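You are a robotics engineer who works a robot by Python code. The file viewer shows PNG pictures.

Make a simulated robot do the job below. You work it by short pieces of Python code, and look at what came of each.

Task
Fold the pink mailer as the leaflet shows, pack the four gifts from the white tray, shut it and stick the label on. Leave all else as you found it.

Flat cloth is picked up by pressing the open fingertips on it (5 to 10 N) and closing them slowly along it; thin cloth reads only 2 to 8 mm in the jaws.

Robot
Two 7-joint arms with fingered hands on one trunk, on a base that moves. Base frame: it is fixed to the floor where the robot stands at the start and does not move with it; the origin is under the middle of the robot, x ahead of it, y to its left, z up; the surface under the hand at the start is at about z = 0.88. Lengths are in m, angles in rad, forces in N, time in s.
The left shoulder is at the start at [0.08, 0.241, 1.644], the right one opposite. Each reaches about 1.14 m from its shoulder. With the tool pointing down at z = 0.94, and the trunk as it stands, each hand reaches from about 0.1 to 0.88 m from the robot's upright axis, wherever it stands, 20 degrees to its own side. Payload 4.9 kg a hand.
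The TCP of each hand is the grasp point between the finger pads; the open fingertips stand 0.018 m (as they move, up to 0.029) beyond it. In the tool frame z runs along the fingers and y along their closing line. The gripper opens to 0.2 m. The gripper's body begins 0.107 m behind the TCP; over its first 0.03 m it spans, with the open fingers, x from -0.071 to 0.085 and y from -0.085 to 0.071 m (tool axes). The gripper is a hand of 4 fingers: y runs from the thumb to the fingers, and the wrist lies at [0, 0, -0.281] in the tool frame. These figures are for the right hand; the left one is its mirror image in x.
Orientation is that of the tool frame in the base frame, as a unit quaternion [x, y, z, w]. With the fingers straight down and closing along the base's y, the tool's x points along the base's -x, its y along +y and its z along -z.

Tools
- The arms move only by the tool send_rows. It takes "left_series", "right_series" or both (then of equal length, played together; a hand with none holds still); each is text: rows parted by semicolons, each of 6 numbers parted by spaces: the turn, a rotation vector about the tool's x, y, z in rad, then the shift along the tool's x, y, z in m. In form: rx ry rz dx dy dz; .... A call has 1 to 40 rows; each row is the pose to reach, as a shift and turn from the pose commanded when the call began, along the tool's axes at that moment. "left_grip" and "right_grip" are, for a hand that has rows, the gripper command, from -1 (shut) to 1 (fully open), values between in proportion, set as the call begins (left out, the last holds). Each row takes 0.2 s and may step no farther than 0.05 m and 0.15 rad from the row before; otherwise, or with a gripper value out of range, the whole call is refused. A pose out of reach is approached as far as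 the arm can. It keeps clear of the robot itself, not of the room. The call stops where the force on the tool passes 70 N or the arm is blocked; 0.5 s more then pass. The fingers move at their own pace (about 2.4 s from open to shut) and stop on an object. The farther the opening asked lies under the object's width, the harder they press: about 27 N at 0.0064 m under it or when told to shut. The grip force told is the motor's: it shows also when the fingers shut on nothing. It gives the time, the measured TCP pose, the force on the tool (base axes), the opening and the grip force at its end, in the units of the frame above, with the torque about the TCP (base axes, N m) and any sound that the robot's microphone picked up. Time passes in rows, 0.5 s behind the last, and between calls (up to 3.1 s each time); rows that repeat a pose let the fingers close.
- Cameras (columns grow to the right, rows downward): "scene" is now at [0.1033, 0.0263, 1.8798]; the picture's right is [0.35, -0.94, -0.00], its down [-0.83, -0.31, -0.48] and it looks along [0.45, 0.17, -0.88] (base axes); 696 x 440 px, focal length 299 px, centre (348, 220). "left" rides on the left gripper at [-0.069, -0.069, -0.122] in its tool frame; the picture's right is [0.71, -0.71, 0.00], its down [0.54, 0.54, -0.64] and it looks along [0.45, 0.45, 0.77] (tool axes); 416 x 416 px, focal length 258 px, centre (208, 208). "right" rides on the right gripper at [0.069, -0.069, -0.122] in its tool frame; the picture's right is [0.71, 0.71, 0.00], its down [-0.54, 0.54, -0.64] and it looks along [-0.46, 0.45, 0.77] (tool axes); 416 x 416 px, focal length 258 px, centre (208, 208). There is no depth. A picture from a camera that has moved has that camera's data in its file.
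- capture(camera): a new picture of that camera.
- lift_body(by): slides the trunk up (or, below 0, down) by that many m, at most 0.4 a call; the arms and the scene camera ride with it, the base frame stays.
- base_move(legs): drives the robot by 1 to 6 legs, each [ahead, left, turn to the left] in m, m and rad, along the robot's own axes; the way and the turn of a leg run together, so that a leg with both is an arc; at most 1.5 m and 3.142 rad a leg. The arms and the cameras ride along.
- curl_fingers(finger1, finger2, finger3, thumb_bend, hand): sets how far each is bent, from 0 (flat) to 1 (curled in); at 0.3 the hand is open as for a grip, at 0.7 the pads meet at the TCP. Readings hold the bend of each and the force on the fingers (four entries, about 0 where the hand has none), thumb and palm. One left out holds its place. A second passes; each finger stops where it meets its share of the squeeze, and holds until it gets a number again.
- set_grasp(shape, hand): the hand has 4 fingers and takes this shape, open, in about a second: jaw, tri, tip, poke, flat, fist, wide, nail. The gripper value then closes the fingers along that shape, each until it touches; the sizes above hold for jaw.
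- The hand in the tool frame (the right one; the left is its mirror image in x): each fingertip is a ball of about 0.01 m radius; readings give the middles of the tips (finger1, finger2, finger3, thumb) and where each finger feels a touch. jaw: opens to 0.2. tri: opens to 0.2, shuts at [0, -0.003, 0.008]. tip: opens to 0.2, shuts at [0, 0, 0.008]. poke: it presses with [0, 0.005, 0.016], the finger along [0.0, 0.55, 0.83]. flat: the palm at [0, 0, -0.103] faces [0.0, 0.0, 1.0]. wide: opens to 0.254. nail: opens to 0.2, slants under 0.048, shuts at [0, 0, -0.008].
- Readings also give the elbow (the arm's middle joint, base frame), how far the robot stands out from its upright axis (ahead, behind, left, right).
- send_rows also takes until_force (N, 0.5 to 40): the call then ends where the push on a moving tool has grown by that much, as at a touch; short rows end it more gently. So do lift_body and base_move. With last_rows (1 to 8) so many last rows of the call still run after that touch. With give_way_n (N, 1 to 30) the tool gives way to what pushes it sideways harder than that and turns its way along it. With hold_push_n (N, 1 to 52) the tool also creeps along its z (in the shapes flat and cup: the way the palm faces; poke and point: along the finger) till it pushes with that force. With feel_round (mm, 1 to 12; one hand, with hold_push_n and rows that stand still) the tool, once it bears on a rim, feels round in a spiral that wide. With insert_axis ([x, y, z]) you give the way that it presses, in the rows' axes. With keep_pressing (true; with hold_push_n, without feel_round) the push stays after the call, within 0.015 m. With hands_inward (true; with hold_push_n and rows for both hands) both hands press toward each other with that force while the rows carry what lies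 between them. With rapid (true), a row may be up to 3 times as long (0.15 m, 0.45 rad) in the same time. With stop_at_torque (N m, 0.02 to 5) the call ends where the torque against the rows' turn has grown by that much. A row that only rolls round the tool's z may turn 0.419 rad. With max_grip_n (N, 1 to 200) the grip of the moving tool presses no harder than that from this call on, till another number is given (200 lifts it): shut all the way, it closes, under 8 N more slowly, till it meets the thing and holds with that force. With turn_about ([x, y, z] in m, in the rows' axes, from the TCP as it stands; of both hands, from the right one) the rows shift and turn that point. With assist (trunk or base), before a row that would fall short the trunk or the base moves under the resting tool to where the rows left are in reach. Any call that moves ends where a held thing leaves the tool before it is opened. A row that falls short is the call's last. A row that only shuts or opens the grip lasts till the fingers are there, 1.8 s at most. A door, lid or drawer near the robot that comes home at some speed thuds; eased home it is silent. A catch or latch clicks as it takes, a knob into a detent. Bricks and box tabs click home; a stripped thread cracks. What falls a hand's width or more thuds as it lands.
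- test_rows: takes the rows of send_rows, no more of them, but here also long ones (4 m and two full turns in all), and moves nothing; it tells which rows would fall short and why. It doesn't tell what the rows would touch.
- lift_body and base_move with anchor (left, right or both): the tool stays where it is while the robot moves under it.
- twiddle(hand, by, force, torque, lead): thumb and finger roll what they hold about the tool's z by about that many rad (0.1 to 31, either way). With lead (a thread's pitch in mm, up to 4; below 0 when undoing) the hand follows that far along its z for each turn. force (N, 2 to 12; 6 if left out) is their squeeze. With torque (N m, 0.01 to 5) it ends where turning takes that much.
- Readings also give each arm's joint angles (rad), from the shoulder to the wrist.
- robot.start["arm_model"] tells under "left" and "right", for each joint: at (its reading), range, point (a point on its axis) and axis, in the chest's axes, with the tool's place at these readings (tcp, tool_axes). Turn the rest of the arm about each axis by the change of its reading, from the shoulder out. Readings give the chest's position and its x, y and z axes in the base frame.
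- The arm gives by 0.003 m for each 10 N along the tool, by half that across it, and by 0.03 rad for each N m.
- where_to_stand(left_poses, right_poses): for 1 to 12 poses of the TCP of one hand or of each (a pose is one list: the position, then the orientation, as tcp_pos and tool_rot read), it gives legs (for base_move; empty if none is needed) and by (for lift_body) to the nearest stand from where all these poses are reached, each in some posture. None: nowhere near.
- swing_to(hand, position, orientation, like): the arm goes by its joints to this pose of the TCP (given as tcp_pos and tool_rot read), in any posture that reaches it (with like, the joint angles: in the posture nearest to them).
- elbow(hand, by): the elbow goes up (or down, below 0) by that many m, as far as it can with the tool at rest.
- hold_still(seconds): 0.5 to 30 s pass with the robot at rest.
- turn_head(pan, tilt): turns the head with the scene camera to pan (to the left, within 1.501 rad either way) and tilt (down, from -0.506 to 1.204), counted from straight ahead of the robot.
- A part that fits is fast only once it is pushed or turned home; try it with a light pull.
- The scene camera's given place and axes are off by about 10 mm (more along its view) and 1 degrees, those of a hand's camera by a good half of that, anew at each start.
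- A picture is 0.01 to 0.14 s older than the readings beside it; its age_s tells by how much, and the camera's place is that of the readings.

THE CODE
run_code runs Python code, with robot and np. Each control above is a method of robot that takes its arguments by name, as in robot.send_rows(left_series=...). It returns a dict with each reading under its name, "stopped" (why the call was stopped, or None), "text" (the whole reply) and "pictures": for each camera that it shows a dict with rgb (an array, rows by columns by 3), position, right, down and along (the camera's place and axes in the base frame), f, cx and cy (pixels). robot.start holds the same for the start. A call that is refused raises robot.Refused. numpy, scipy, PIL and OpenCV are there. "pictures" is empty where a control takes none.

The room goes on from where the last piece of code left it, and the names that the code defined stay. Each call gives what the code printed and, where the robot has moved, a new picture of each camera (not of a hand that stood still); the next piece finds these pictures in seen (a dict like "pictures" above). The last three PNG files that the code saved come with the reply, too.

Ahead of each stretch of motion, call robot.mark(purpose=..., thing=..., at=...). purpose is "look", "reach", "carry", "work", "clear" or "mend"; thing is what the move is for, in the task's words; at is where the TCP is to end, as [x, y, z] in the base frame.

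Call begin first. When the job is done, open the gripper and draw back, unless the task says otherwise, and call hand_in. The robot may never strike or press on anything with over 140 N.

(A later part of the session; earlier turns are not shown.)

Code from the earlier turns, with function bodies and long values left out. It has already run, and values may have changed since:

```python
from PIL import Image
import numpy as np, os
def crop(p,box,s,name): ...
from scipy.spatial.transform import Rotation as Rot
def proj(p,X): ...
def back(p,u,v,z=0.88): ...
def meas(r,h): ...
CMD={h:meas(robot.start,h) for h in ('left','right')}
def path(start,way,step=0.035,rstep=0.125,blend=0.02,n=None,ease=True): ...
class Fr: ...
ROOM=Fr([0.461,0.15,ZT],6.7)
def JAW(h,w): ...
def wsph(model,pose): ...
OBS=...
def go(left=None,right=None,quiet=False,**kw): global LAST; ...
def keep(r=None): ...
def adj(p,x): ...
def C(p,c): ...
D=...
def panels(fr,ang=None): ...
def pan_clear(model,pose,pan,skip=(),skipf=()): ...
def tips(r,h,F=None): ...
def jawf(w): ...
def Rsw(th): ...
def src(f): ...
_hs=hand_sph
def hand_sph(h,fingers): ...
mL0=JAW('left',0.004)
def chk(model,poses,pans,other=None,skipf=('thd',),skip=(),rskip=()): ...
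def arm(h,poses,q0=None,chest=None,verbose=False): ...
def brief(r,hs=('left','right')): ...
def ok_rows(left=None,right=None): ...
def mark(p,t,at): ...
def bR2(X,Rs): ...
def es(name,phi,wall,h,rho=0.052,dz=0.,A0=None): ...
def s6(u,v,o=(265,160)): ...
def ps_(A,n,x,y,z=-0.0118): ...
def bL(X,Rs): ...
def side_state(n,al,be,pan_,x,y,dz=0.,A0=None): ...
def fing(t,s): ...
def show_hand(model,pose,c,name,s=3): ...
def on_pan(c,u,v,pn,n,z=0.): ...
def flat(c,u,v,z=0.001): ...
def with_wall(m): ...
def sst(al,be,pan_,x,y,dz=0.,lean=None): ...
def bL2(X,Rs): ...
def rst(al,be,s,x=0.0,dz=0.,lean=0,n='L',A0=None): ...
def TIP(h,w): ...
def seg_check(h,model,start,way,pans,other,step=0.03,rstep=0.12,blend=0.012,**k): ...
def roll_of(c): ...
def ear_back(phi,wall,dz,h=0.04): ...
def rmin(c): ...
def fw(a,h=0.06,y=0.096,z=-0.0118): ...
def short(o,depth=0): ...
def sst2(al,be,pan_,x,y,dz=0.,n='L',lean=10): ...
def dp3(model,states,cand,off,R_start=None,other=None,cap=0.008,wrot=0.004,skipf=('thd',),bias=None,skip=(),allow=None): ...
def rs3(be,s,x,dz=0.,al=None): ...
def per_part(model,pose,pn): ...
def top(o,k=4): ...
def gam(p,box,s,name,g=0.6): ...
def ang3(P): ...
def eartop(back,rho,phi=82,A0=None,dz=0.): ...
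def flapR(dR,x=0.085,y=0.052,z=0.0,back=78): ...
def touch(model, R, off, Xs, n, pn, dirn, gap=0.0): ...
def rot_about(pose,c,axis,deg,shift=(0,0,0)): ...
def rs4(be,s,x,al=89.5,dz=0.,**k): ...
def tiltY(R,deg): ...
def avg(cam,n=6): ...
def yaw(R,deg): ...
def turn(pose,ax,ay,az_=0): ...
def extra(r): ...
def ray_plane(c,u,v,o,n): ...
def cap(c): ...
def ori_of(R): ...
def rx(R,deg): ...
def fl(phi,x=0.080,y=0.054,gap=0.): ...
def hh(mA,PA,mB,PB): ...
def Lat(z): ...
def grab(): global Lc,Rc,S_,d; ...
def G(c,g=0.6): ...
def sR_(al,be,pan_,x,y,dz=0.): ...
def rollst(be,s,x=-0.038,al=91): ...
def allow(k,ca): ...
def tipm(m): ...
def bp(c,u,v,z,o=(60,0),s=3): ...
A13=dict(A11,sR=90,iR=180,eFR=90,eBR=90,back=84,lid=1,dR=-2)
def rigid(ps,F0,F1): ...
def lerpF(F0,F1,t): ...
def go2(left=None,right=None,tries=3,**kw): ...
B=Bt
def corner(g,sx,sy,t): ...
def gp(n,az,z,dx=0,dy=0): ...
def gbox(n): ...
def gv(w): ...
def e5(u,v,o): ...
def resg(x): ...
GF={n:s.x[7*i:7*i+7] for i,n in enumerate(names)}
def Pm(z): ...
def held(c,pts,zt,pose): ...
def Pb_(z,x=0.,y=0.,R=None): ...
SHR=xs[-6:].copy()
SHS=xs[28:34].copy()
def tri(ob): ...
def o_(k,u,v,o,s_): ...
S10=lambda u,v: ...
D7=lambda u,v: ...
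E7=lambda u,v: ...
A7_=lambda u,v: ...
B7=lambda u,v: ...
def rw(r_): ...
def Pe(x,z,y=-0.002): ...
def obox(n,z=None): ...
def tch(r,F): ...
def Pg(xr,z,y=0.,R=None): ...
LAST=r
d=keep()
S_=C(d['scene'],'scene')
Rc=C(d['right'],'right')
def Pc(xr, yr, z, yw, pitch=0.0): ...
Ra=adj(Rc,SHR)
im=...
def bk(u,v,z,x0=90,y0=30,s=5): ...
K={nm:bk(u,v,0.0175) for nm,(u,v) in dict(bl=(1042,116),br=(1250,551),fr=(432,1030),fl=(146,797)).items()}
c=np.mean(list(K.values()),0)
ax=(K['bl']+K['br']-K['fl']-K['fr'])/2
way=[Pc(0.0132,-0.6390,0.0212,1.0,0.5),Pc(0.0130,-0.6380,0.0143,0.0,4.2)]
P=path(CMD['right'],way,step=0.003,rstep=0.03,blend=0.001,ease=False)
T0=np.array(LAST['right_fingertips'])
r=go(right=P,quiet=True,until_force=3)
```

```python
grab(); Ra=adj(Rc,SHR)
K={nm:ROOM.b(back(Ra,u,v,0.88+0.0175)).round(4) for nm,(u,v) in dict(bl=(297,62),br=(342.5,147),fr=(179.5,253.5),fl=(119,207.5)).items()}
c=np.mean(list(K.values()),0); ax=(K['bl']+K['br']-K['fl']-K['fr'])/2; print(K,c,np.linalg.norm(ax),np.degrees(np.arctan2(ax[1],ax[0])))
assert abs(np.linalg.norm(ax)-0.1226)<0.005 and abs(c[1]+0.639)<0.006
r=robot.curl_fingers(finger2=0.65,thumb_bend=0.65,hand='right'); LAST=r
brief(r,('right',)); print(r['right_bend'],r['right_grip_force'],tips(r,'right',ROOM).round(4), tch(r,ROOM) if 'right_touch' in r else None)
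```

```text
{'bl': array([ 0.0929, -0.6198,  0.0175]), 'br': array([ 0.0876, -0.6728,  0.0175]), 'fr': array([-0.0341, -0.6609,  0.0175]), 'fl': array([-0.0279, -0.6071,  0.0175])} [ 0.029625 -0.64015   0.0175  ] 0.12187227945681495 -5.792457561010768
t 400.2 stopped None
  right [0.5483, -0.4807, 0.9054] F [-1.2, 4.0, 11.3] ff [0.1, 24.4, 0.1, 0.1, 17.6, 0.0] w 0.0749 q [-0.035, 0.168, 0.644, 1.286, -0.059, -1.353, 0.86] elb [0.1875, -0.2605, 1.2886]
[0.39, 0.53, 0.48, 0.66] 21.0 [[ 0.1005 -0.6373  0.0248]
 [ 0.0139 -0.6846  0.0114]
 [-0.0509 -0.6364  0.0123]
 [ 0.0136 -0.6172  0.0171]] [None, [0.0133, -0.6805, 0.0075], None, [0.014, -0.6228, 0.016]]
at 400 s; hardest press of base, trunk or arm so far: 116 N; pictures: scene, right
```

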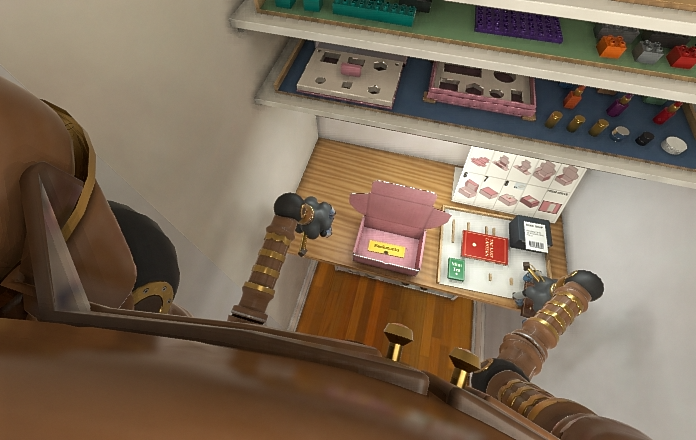

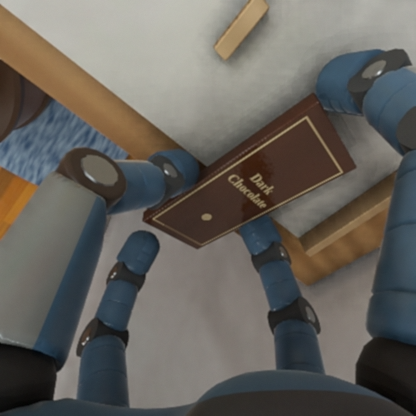

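```python
grab(); Ra=adj(Rc,SHR)
im=Image.fromarray((255*(d['right']['rgb']/255.)**0.6).astype('uint8')).crop((100,40,380,300)).resize((1400,1300),Image.LANCZOS); im.save('r.png')
crop(d['scene'],(490,255,580,330),12,'s.png')
print(LAST['text'])
```

```text
time: 400.2
left_tcp_pos: [0.52, 0.2698, 1.038]
left_tool_rot: [0.875, 0.434, 0.16, 0.143]
left_force: [0.0, 0.1, 0.1]
left_mean force: [0.19, 0.02, -0.11]
left_moment: [-0.01, -0.02, -0.01]
left_grip_width: 0.0018
left_grip_force: 0.0
left_shape: fingers
left_bend: [0.68, 0.68, 0.68, 0.7]
left_finger forces: [0.0, 0.1, 0.0, 0.1, 0.1, 0.0]
left_fingertips: [[-0.0138, -0.0003, 0.0089], [0.001, 0.0125, 0.01], [0.0126, 0.0011, 0.0096], [0.0001, -0.0106, 0.0093]]
left_joint angles: [-0.101, -0.29, 0.211, 1.977, 0.213, -1.288, -0.754]
left_elbow: [-0.0062, 0.2607, 1.2851]
right_tcp_pos: [0.5483, -0.4807, 0.9054]
right_tool_rot: [0.998, 0.058, 0.039, 0.005]
right_force: [-1.2, 4.0, 11.3]
right_mean force: [-0.65, 2.18, 5.3]
right_moment: [-0.46, -0.06, -0.01]
right_grip_width: 0.0749
right_grip_force: 21.0
right_shape: fingers
right_bend: [0.39, 0.53, 0.48, 0.66]
right_finger forces: [0.1, 24.4, 0.1, 0.1, 17.6, 0.0]
right_fingertips: [[0.0871, 0.0006, 0.0074], [-0.0003, 0.0478, 0.0147], [-0.0648, -0.0003, 0.0081], [-0.0002, -0.0195, 0.008]]
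right_touch: [-, [-0.0012, 0.0437, 0.0185], -, [0.0002, -0.0139, 0.0092]]
right_joint angles: [-0.035, 0.168, 0.644, 1.286, -0.059, -1.353, 0.86]
right_elbow: [0.1875, -0.2605, 1.2886]
trunk travel left (down, up): [-0.742, 0.098]
robot x, y, heading: [0.0013, 0.0001, -0.001]
stands out: [0.657, 0.3, 0.355, 0.568]
chest position: [0.0031, 0.0017, 1.7245]
chest axes: [[1.0, 0.0002, -0.0015], [-0.0002, 1.0, -0.0008], [0.0015, 0.0008, 1.0]]
head pan, tilt: [0.354, 1.073]
hardest press of base, trunk or arm so far: 116 N
stops so far: 2, the hardest at 78 N
at 400 s; hardest press of base, trunk or arm so far: 116 N; pictures: r.png, s.png
```

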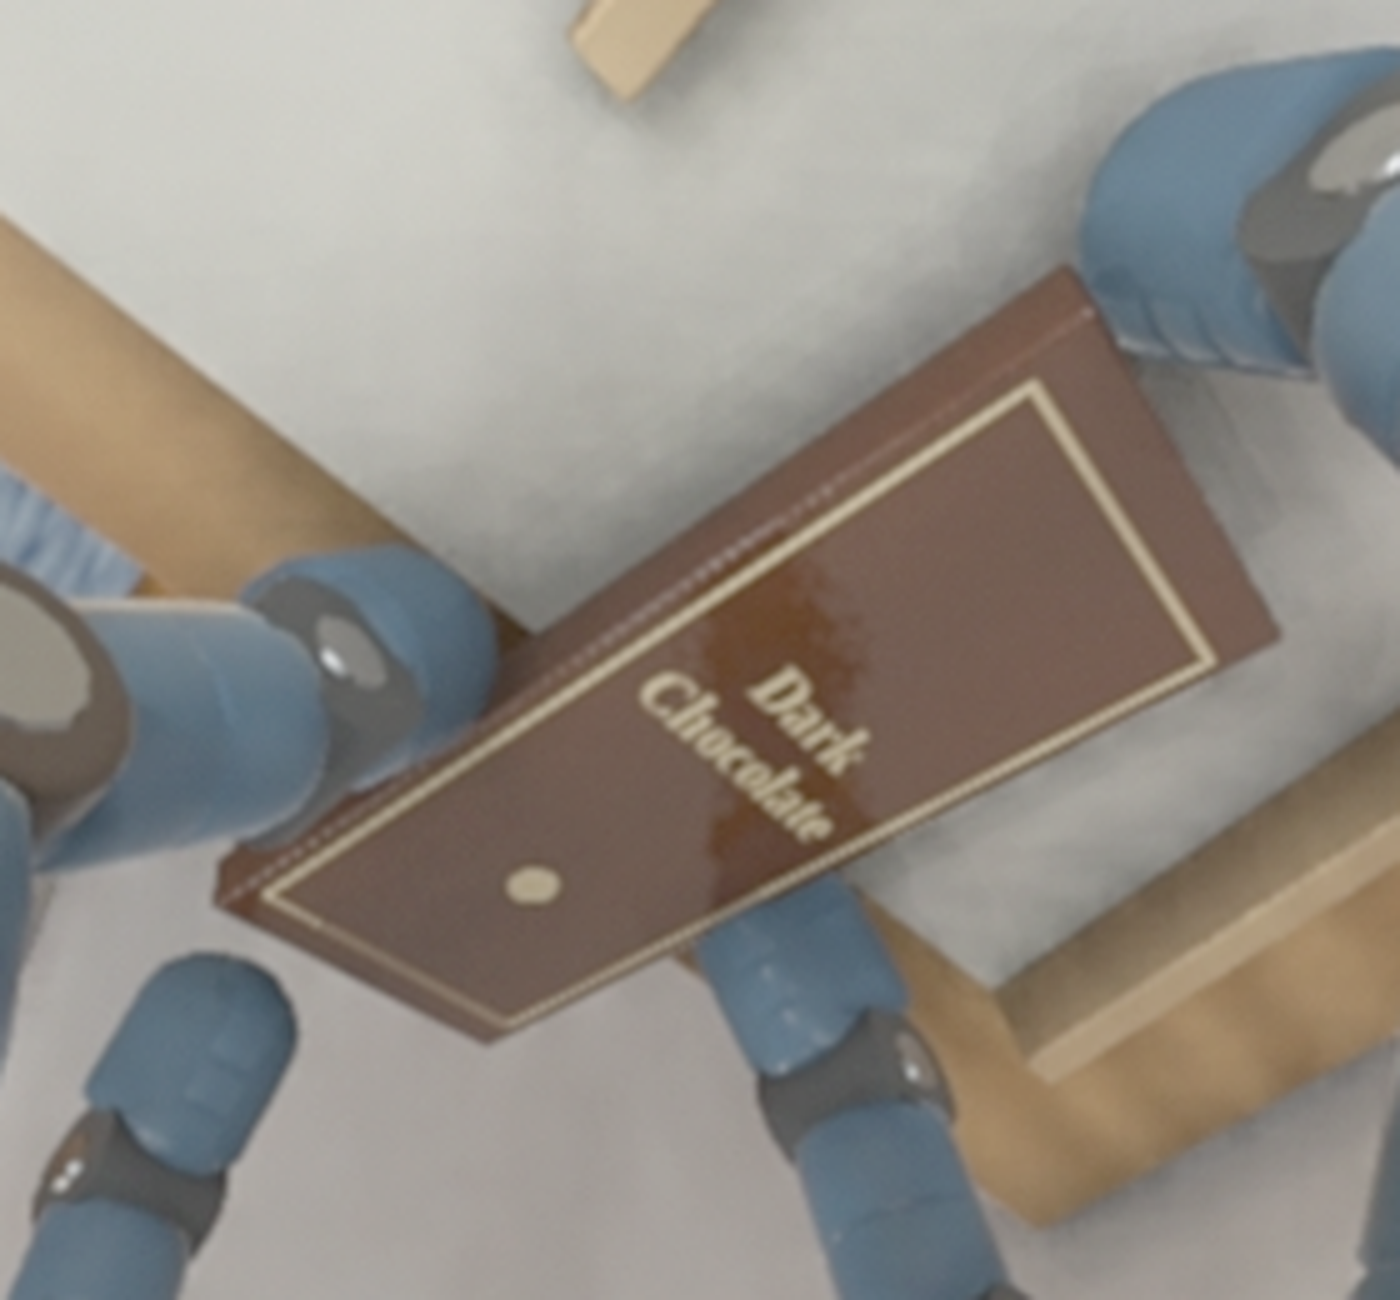

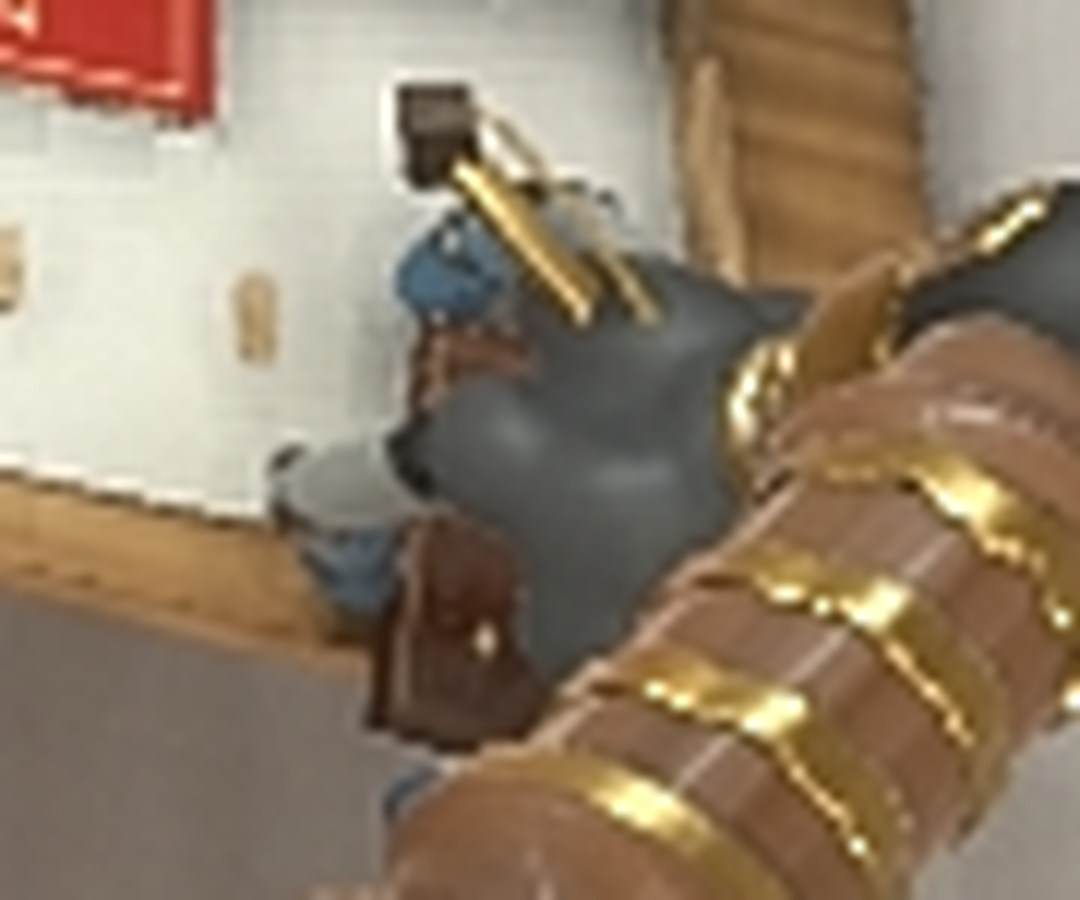

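```python
from scipy.optimize import least_squares
print(LAST['time'])
def fit_bar(cam,pts,dims,x0,F=ROOM):
    # pts: list of (local xyz signs, (u,v))
    L_=np.array([np.array(s)*np.array(dims)/2 for s,_ in pts]); U=np.array([u for _,u in pts])
    def W(x,L): return (L@Rot.from_euler('xyz',x[3:],degrees=True).as_matrix().T+x[:3])@F.R.T+F.c
    s=least_squares(lambda x:(proj(cam,W(x,L_))-U).ravel(),x0,x_scale=[.001]*3+[1]*3)
    return s.x,np.sqrt(np.mean(s.fun**2)),(lambda L: (W(s.x,np.atleast_2d(L))-F.c)@F.R)
uv=lambda u,v:(100+u/5,40+v/5)
pts=[((1,1,1),uv(1092,312)),((1,-1,1),uv(1281,633)),((-1,-1,1),uv(488,1046)),((-1,1,1),uv(216,903)),((1,1,-1),uv(1067,264)),((-1,1,-1),uv(218,865))]
DCH=(0.1222,0.0535,0.009)
x,e,Wf=fit_bar(Ra,pts,DCH,[0.03,-0.65,0.018,15,0,-5]); print(x.round(4),e)
for s in [(1,1,-1),(1,-1,-1),(-1,1,-1),(-1,-1,-1),(-0.27,1,0),(-0.27,-1,0)]: print(s,Wf(np.array(s)*np.array(DCH)/2).round(4))
r2=robot.capture(camera='right'); print({k:r2[k] for k in r2 if k.startswith('right_') or k=='time'})
Image.fromarray((255*(r2['pictures']['right']['rgb']/255.)**0.6).astype('uint8')).crop((100,40,380,300)).resize((1120,1040),Image.LANCZOS).save('r.png')
```

```text
400.2
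[ 0.0294 -0.6519  0.0167 11.1104 -8.7667 -3.969 ] 0.7838110188222521
(1, 1, -1) [[ 0.0914 -0.6291  0.0268]]
(1, -1, -1) [[ 0.0894 -0.6815  0.0166]]
(-1, 1, -1) [[-0.0291 -0.6207  0.0082]]
(-1, -1, -1) [[-0.0311 -0.6732 -0.002 ]]
(-0.27, 1, 0) [[ 0.0142 -0.6246  0.0193]]
(-0.27, -1, 0) [[ 0.0121 -0.6771  0.0091]]
{}
at 400 s; hardest press of base, trunk or arm so far: 116 N; pictures: r.png
```

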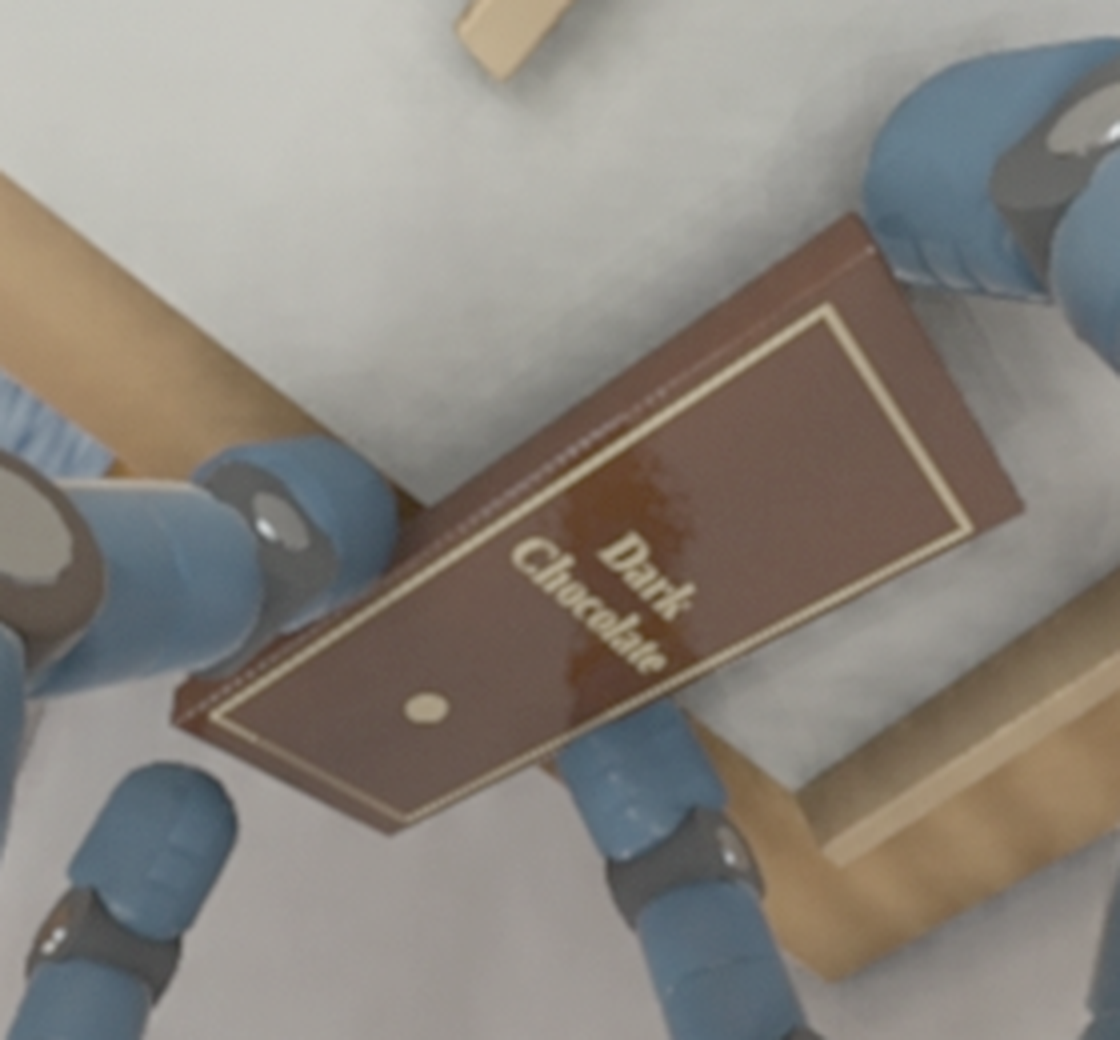

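```python
r=robot.curl_fingers(finger1=0.41,finger3=0.535,hand='right'); LAST=r
brief(r,('right',)); print(r['right_bend'],r['right_grip_force'],r['right_fingertips'],tips(r,'right',ROOM).round(4), tch(r,ROOM) if 'right_touch' in r else None)
```

```text
t 401.5 stopped None
  right [0.549, -0.4859, 0.9053] F [0.1, -3.4, 8.4] ff [0.3, 12.7, 0.0, 0.0, 3.4, 0.1] w 0.0748 q [-0.035, 0.168, 0.644, 1.286, -0.066, -1.346, 0.86] elb [0.1875, -0.2605, 1.2886]
[0.4, 0.55, 0.51, 0.62] 8.4 [[0.0846, 0.0011, 0.0081], [-0.0002, 0.0428, 0.0147], [-0.0574, -0.0004, 0.0093], [0.0004, -0.0284, 0.0066]] [[ 0.0982 -0.6431  0.0237]
 [ 0.0141 -0.6849  0.0116]
 [-0.0433 -0.6416  0.0116]
 [ 0.0142 -0.6136  0.0181]] [None, [0.0106, -0.683, 0.0033], None, [0.0141, -0.6219, 0.0159]]
at 402 s; hardest press of base, trunk or arm so far: 116 N; pictures: scene, right
```

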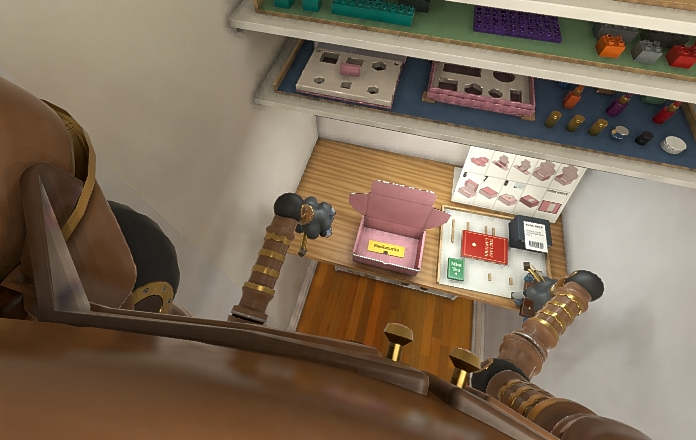

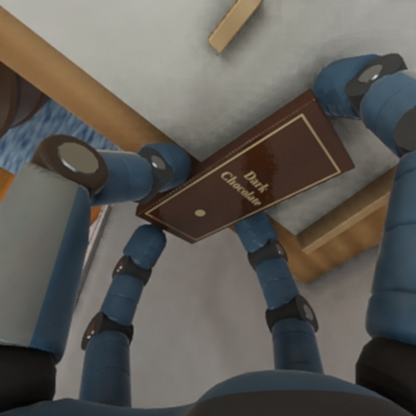

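```python
grab(); d2=keep(); Rc=C(d2['right'],'right'); Ra=adj(Rc,SHR)
im=Image.fromarray((255*(d2['right']['rgb']/255.)**0.6).astype('uint8')).crop((100,40,380,300)).resize((1400,1300),Image.LANCZOS); im.save('r.png')
print(LAST['right_touch'],LAST['right_mean force'],LAST['right_moment'])
```

```text
[None, [-0.0043, 0.0407, 0.0227], None, [0.0002, -0.0201, 0.009]] [0.21, 0.5, 10.03] [-0.51, 0.0, -0.07]
at 402 s; hardest press of base, trunk or arm so far: 116 N; pictures: r.png
```

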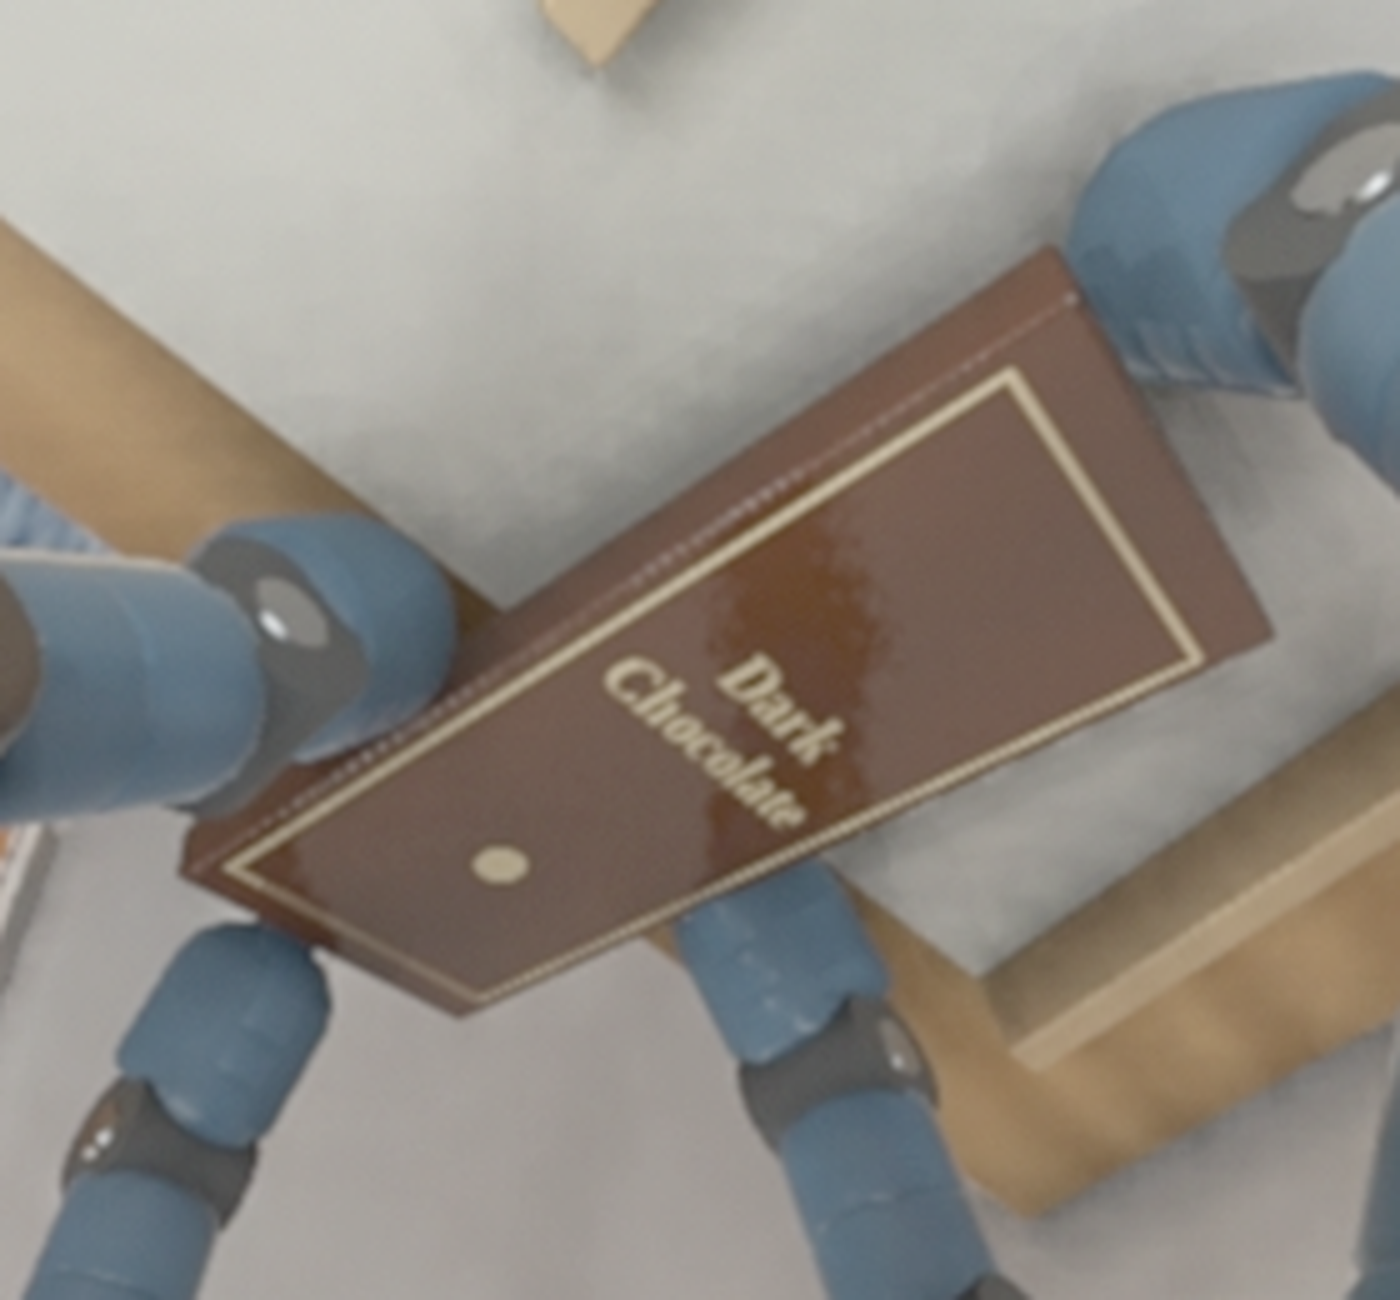

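```python
pts=[((1,1,1),uv(1077,296)),((1,-1,1),uv(1274,634)),((-1,-1,1),uv(462,1019)),((-1,1,1),uv(180,875)),((1,1,-1),uv(1051,243)),((-1,1,-1),uv(184,833))]
x,e,Wf=fit_bar(Ra,pts,DCH,[0.03,-0.65,0.018,15,0,-5]); print(x.round(4),e)
Rb=Rot.from_euler('xyz',x[3:],degrees=True).as_matrix()
print('tips in bar frame',((tips(LAST,'right',ROOM)-x[:3])@Rb).round(4),np.array(DCH)/2)
for s in [(1,1,-1),(1,-1,-1),(-1,1,-1),(-1,-1,-1),(-0.05,-1,-1),(-0.5,-1,-1)]: print(s,Wf(np.array(s)*np.array(DCH)/2).round(4))
print(ROOM.b(CMD['right'][0]),ROOM.b(meas(LAST,'right')[0]))
```

```text
[  0.0296  -0.6524   0.0192  11.3578 -11.8955  -4.5144] 0.6185776352783627
tips in bar frame [[ 0.0671  0.0125 -0.0122]
 [-0.0142 -0.0339  0.002 ]
 [-0.0735  0.0064  0.0066]
 [-0.0183  0.0373 -0.0047]] [0.0611  0.02675 0.0045 ]
(1, 1, -1) [[ 0.0912 -0.6301  0.0326]]
(1, -1, -1) [[ 0.0892 -0.6825  0.0223]]
(-1, 1, -1) [[-0.028  -0.6207  0.0074]]
(-1, -1, -1) [[-0.03   -0.6731 -0.0029]]
(-0.05, -1, -1) [[ 0.0266 -0.6776  0.0091]]
(-0.5, -1, -1) [[-2.000e-04 -6.755e-01  3.400e-03]]
[ 0.01241409 -0.638       0.02227852] [ 0.0132081  -0.64182424  0.0253    ]
at 402 s; hardest press of base, trunk or arm so far: 116 N; pictures: none, as the robot has not moved
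```

```python
p0=CMD['right']; up=np.array([0,0,1.])
P=[(p0[0]+up*z,p0[1]) for z in (0.003,0.006,0.009)]
mark('carry','chocolate',P[-1][0])
r=go(right=P,quiet=True); brief(r,('right',)); print(r['right_bend'],r['right_grip_force'],r['right_fingertips'],tips(r,'right',ROOM).round(4), r.get('right_touch'))
```

```text
t 402.7 stopped None
  right [0.548, -0.4831, 0.91] F [-0.1, 0.5, -0.1] ff [0.4, 4.4, 0.0, 0.0, 4.2, 0.0] w 0.0719 q [-0.031, 0.168, 0.646, 1.299, -0.052, -1.372, 0.855] elb [0.1875, -0.2605, 1.2886]
[0.41, 0.56, 0.53, 0.63] 4.7 [[0.0825, 0.0012, 0.0091], [-0.0009, 0.0419, 0.0152], [-0.052, 0.0005, 0.0079], [-0.0006, -0.0289, 0.0089]] [[ 0.0955 -0.6402  0.0272]
 [ 0.0128 -0.6809  0.015 ]
 [-0.0387 -0.6394  0.0182]
 [ 0.0126 -0.6101  0.021 ]] [[0.0762, 0.0009, -0.0013], [0.0009, 0.0342, 0.0147], None, [-0.0001, -0.0214, 0.0096]]
at 403 s; hardest press of base, trunk or arm so far: 116 N; pictures: scene, right
```

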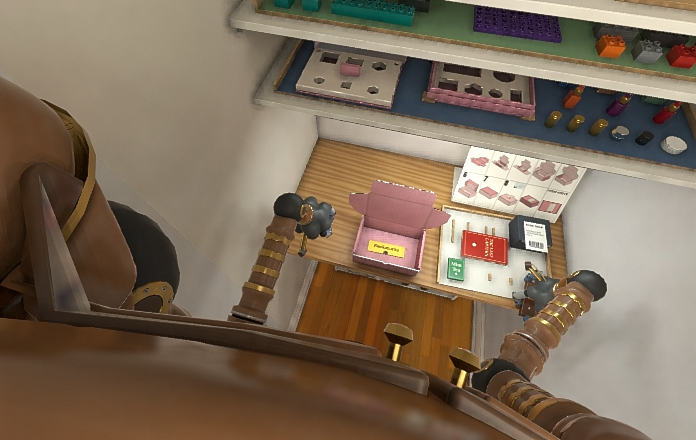

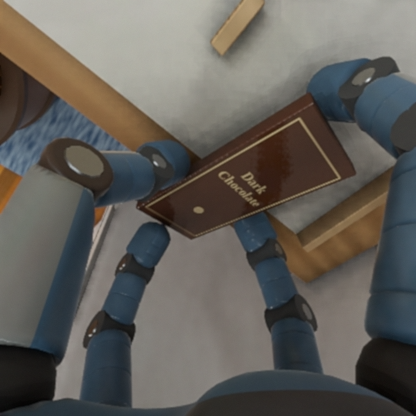

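```python
grab(); Ra=adj(Rc,SHR)
im=Image.fromarray((255*(d['right']['rgb']/255.)**0.6).astype('uint8')).crop((100,40,380,300)).resize((1400,1300),Image.LANCZOS); im.save('r.png')
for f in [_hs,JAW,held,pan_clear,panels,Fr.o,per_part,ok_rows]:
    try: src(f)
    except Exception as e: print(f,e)
print(A13); print(OBS); print(GF)
```

```text
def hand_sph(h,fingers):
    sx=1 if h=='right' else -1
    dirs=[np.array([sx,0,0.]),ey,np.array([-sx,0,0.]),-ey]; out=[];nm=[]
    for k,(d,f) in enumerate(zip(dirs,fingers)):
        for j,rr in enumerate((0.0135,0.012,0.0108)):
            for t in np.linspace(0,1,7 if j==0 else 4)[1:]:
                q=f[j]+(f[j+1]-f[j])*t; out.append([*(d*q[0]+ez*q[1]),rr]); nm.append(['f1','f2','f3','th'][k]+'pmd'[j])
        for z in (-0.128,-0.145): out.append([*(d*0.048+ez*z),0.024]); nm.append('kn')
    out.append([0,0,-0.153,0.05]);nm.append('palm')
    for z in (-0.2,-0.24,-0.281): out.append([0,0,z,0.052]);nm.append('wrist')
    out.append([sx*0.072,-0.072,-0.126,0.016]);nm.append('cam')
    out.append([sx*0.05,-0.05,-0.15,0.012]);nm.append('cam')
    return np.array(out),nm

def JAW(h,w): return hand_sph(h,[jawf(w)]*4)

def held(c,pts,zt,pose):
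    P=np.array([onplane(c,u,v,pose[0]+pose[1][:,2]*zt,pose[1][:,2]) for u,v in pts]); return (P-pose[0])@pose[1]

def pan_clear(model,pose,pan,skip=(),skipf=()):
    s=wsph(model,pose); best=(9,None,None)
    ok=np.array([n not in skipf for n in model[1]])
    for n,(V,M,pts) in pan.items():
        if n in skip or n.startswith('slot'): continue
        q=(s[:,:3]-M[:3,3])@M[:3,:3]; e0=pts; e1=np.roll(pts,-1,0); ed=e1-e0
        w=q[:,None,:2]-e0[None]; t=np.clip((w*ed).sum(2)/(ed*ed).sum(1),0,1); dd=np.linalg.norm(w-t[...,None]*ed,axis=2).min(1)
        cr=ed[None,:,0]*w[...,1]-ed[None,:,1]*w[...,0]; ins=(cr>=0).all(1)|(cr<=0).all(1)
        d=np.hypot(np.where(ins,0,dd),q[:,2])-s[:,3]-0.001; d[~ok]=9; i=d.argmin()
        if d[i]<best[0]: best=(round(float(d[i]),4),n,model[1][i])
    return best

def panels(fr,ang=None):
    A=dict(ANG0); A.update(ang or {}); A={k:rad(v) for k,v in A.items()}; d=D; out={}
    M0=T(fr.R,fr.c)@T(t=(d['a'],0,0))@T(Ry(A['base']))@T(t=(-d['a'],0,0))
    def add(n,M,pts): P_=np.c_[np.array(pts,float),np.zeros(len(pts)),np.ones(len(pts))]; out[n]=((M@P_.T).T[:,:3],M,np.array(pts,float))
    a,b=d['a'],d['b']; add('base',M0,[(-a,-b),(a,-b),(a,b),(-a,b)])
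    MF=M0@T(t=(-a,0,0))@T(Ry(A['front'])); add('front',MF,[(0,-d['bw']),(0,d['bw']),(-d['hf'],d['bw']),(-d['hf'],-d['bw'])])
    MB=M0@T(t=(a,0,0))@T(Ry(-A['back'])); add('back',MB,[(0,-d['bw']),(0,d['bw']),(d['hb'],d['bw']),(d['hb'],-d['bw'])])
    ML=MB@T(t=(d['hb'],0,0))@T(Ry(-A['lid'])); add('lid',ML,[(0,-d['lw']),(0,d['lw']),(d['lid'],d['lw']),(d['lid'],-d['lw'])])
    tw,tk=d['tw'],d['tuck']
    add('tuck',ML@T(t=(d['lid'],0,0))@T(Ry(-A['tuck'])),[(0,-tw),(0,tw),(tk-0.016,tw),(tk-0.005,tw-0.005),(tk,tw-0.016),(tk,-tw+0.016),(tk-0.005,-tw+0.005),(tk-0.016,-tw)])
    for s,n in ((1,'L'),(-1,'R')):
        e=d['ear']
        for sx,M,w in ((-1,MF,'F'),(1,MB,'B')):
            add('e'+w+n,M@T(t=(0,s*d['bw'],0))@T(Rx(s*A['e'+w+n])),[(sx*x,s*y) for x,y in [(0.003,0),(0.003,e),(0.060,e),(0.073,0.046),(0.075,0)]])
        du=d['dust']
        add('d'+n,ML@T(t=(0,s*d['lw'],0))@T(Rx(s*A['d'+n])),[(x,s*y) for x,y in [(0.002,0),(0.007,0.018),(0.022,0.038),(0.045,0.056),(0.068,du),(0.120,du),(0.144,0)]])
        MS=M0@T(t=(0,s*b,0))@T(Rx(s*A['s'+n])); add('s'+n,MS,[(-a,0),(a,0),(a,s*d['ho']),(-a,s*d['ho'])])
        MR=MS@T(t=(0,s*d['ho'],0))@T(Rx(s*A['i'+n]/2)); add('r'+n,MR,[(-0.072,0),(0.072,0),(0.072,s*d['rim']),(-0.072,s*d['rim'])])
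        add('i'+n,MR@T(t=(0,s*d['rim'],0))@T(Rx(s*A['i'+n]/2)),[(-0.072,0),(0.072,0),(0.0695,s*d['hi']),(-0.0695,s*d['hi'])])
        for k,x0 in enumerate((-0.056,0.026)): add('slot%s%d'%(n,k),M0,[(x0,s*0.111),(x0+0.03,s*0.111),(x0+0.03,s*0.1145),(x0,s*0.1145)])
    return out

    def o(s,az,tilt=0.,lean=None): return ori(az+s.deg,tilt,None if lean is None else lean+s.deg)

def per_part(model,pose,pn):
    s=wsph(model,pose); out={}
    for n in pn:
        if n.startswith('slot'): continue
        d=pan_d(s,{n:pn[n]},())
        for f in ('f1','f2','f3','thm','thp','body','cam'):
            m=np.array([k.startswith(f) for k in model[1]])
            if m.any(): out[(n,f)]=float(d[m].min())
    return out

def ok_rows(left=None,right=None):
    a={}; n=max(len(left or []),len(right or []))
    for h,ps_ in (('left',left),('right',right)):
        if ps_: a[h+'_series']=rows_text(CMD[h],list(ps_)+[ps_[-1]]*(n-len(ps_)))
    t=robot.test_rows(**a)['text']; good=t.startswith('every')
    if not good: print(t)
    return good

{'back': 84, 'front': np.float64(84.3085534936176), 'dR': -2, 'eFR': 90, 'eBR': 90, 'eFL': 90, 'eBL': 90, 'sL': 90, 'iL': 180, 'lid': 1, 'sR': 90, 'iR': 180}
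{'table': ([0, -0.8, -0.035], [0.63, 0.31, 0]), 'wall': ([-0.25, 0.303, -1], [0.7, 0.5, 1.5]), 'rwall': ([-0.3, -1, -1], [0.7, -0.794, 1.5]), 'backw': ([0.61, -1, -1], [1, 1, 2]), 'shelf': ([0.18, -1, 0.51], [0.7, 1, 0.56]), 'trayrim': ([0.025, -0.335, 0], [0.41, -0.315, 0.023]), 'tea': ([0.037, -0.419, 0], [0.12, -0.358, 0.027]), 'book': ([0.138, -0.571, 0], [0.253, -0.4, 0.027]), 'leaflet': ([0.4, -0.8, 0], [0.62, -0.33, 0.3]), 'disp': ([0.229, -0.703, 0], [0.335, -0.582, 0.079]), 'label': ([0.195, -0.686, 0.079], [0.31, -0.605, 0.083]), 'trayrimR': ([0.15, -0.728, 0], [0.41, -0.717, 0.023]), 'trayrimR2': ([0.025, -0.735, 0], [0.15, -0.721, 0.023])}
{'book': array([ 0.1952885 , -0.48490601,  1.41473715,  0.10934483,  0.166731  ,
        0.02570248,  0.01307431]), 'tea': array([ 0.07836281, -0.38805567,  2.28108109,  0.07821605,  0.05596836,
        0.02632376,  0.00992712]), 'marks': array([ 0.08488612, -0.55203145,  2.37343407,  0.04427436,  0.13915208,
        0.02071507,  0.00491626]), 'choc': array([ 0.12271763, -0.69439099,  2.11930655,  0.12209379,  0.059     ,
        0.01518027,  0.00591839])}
at 403 s; hardest press of base, trunk or arm so far: 116 N; pictures: r.png
```

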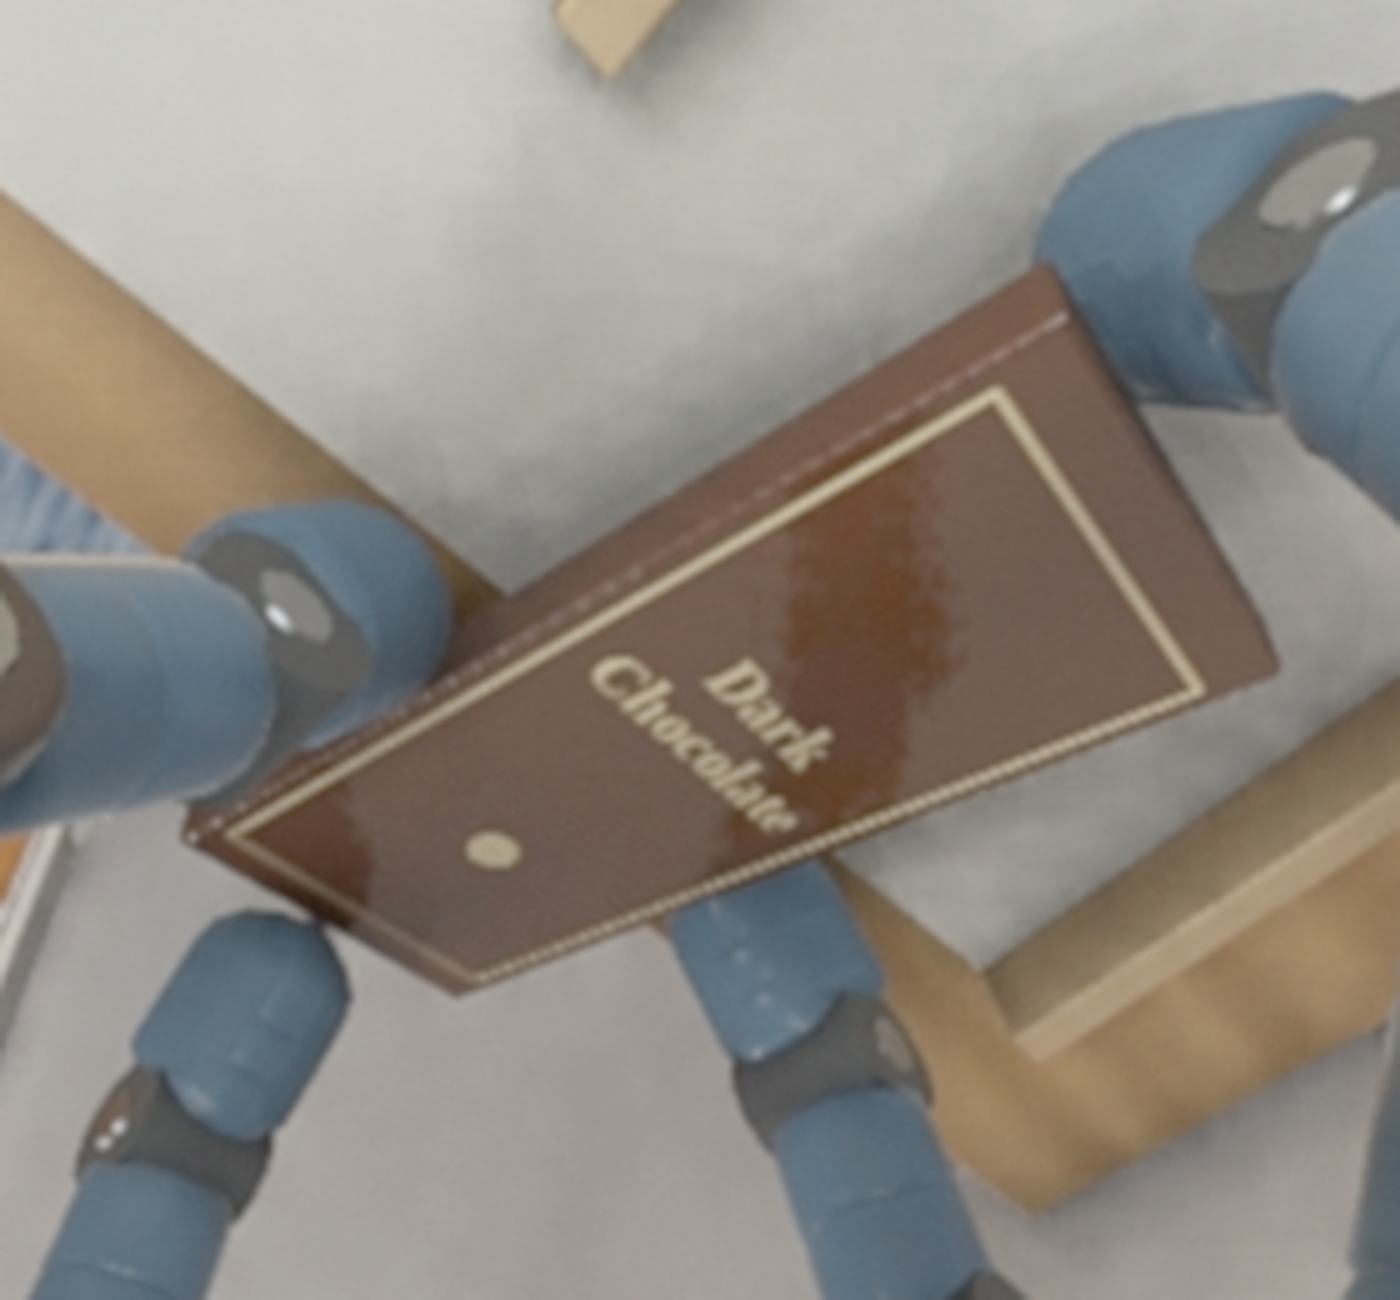

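```python
pts=[((1,1,1),uv(1069,316)),((1,-1,1),uv(1282,666)),((-1,-1,1),uv(457,996)),((-1,1,1),uv(185,840)),((1,1,-1),uv(1043,263))]
x,e,Wf=fit_bar(Ra,pts,DCH,[0.03,-0.65,0.018,15,-10,-5]); print(x.round(4),e)
Rb=Rot.from_euler('xyz',x[3:],degrees=True).as_matrix()
print('tips in bar frame',((tips(LAST,'right',ROOM)-x[:3])@Rb).round(4))
for s in [(1,1,-1),(1,-1,-1),(-1,1,-1),(-1,-1,-1),(-0.05,-1,-1),(-0.5,-1,-1)]: print(s,Wf(np.array(s)*np.array(DCH)/2).round(4))
pm,Rm_=meas(LAST,'right'); cT=(ROOM.w(*x[:3])-pm)@Rm_; RT=Rm_.T@ROOM.R@Rb; print(cT.round(4),RT.round(3))
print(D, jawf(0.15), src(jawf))
```

```text
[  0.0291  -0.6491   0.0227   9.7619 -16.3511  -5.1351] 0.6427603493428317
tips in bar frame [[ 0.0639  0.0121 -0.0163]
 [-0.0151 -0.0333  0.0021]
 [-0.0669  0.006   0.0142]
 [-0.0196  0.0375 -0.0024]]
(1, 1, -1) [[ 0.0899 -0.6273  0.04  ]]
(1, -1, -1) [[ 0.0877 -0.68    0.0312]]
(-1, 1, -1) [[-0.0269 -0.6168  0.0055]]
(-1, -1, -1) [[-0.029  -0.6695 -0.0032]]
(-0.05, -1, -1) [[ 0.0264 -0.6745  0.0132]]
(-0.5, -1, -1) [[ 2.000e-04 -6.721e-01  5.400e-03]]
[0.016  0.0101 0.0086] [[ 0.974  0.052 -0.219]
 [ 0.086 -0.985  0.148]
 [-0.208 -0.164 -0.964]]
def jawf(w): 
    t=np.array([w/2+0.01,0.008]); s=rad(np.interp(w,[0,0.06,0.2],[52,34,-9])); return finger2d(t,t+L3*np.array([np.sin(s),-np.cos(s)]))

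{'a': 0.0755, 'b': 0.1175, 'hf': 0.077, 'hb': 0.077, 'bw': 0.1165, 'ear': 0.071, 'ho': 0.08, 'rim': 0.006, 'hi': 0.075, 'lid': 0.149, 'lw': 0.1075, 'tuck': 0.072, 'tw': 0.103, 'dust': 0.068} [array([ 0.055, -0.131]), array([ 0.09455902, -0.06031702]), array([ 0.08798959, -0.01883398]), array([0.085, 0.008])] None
at 403 s; hardest press of base, trunk or arm so far: 116 N; pictures: none, as the robot has not moved
```

```python
Sa=adj(S_,SHS) if S_ is not None else None
crop(d['scene'],(330,170,470,290),8,'s.png')
def fing(r,h='right'):
    out=[]
    for t in r[h+'_fingertips']:
        rr=np.hypot(t[0],t[1]); f=jawf(2*(rr-0.01)); out.append(f)
    return out
mCh=hand_sph('right',fing(LAST))
barS=np.array([[*(cT+RT@np.array([a*0.057,b*0.0225,0])),0.0055] for a in np.linspace(-1,1,7) for b in (-1,0,1)])
mChB=(np.r_[mCh[0],barS],mCh[1]+['bar']*len(barS))
def bar_pose(F,x,y,z,yw,pitch,roll=0.):
    Rb_=F.R@Rot.from_euler('xyz',[roll,pitch,yw],degrees=True).as_matrix(); Rt=Rb_@RT.T
    return (F.w(x,y,z)-Rt@cT,Rt)
PN=panels(B,A13)
pe=bar_pose(B,0,-0.002,0.0205,90,-8.5)
Tt=np.array(LAST['right_fingertips']); print('tips',((Tt@pe[1].T+pe[0]-B.c)@B.R).round(4))
print('corners',np.array([B.b(pe[0]+pe[1]@(cT+RT@(np.array(s)*np.array(DCH)/2))) for s in [(1,1,-1),(1,-1,-1),(-1,1,-1),(-1,-1,-1)]]).round(4))
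print(pan_clear(mCh,pe,PN,skip=('base',)), (pe[1][:,2]@B.R).round(3))
p0=CMD['right']
w1=(p0[0]+np.array([0,0,0.014]),p0[1]); w2=(p0[0]+ROOM.R@np.array([0.045,0.02,0.04]),p0[1])
w3=bar_pose(ROOM,0.075,-0.45,0.115,40,-12.5,5); w4=bar_pose(B,-0.004,-0.13,0.135,85,-9,0); w5=bar_pose(B,-0.002,-0.002,0.13,90,-8.5); w6=bar_pose(B,0,-0.002,0.04,90,-8.5)
P=path(p0,[w1,w2,w3,w4,w5,w6],step=0.024,rstep=0.09,blend=0.03)
P=[(p0[0]+np.array([0,0,0.004]),p0[1])]+P if False else P
print(len(P),arm('right',P)); print(chk(mChB,P,PN,other=wsph(mL0,CMD['left']),skipf=(),skip=('base',)))
for p in P: print(ROOM.b(p[0]+p[1]@cT).round(3),end=' ')
```

```text
tips [[-0.0121  0.0637  0.0138]
 [ 0.0333 -0.0172  0.0203]
 [-0.006  -0.0703  0.0246]
 [-0.0375 -0.021   0.0152]]
corners [[-0.0267  0.0591  0.0251]
 [ 0.0268  0.0591  0.0251]
 [-0.0267 -0.0618  0.007 ]
 [ 0.0268 -0.0618  0.007 ]]
(-0.0143, 'front', 'thp') [ 0.164 -0.063 -0.985]
29 {'margin': (0.4, 6, 12), 'err': np.float64(0.0), 'wall': np.float64(0.093), 'furn': np.float64(0.113), 'q': array([-0.63,  0.16,  0.08,  1.31, -0.14, -1.35,  0.43])}
{'pan': (-0.0041, 'front', 'thm', 28), 'room': {'table': (0.016, 'bar', 0), 'trayrimR2': (0.032, 'f2d', 0)}, 'other': 0.111}
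[ 0.031 -0.647  0.035] [ 0.049 -0.639  0.049] [ 0.066 -0.627  0.061] [ 0.075 -0.607  0.07 ] [ 0.075 -0.587  0.076] [ 0.076 -0.566  0.082] [ 0.076 -0.545  0.088] [ 0.076 -0.525  0.094] [ 0.076 -0.504  0.1  ] [ 0.076 -0.483  0.106] [ 0.075 -0.462  0.111] [ 0.076 -0.44   0.116] [ 0.078 -0.417  0.119] [ 0.081 -0.393  0.121] [ 0.083 -0.37   0.124] [ 0.085 -0.346  0.126] [ 0.087 -0.323  0.129] [ 0.089 -0.3    0.131] [ 0.091 -0.276  0.134] [ 0.092 -0.252  0.135] [ 0.093 -0.228  0.135] [ 0.094 -0.204  0.134] [ 0.096 -0.18   0.133] [ 0.097 -0.156  0.132] [ 0.098 -0.134  0.123] [ 0.099 -0.127  0.101] [ 0.099 -0.127  0.077] [ 0.1   -0.127  0.053] [ 0.1   -0.127  0.041]
at 403 s; hardest press of base, trunk or arm so far: 116 N; pictures: s.png
```

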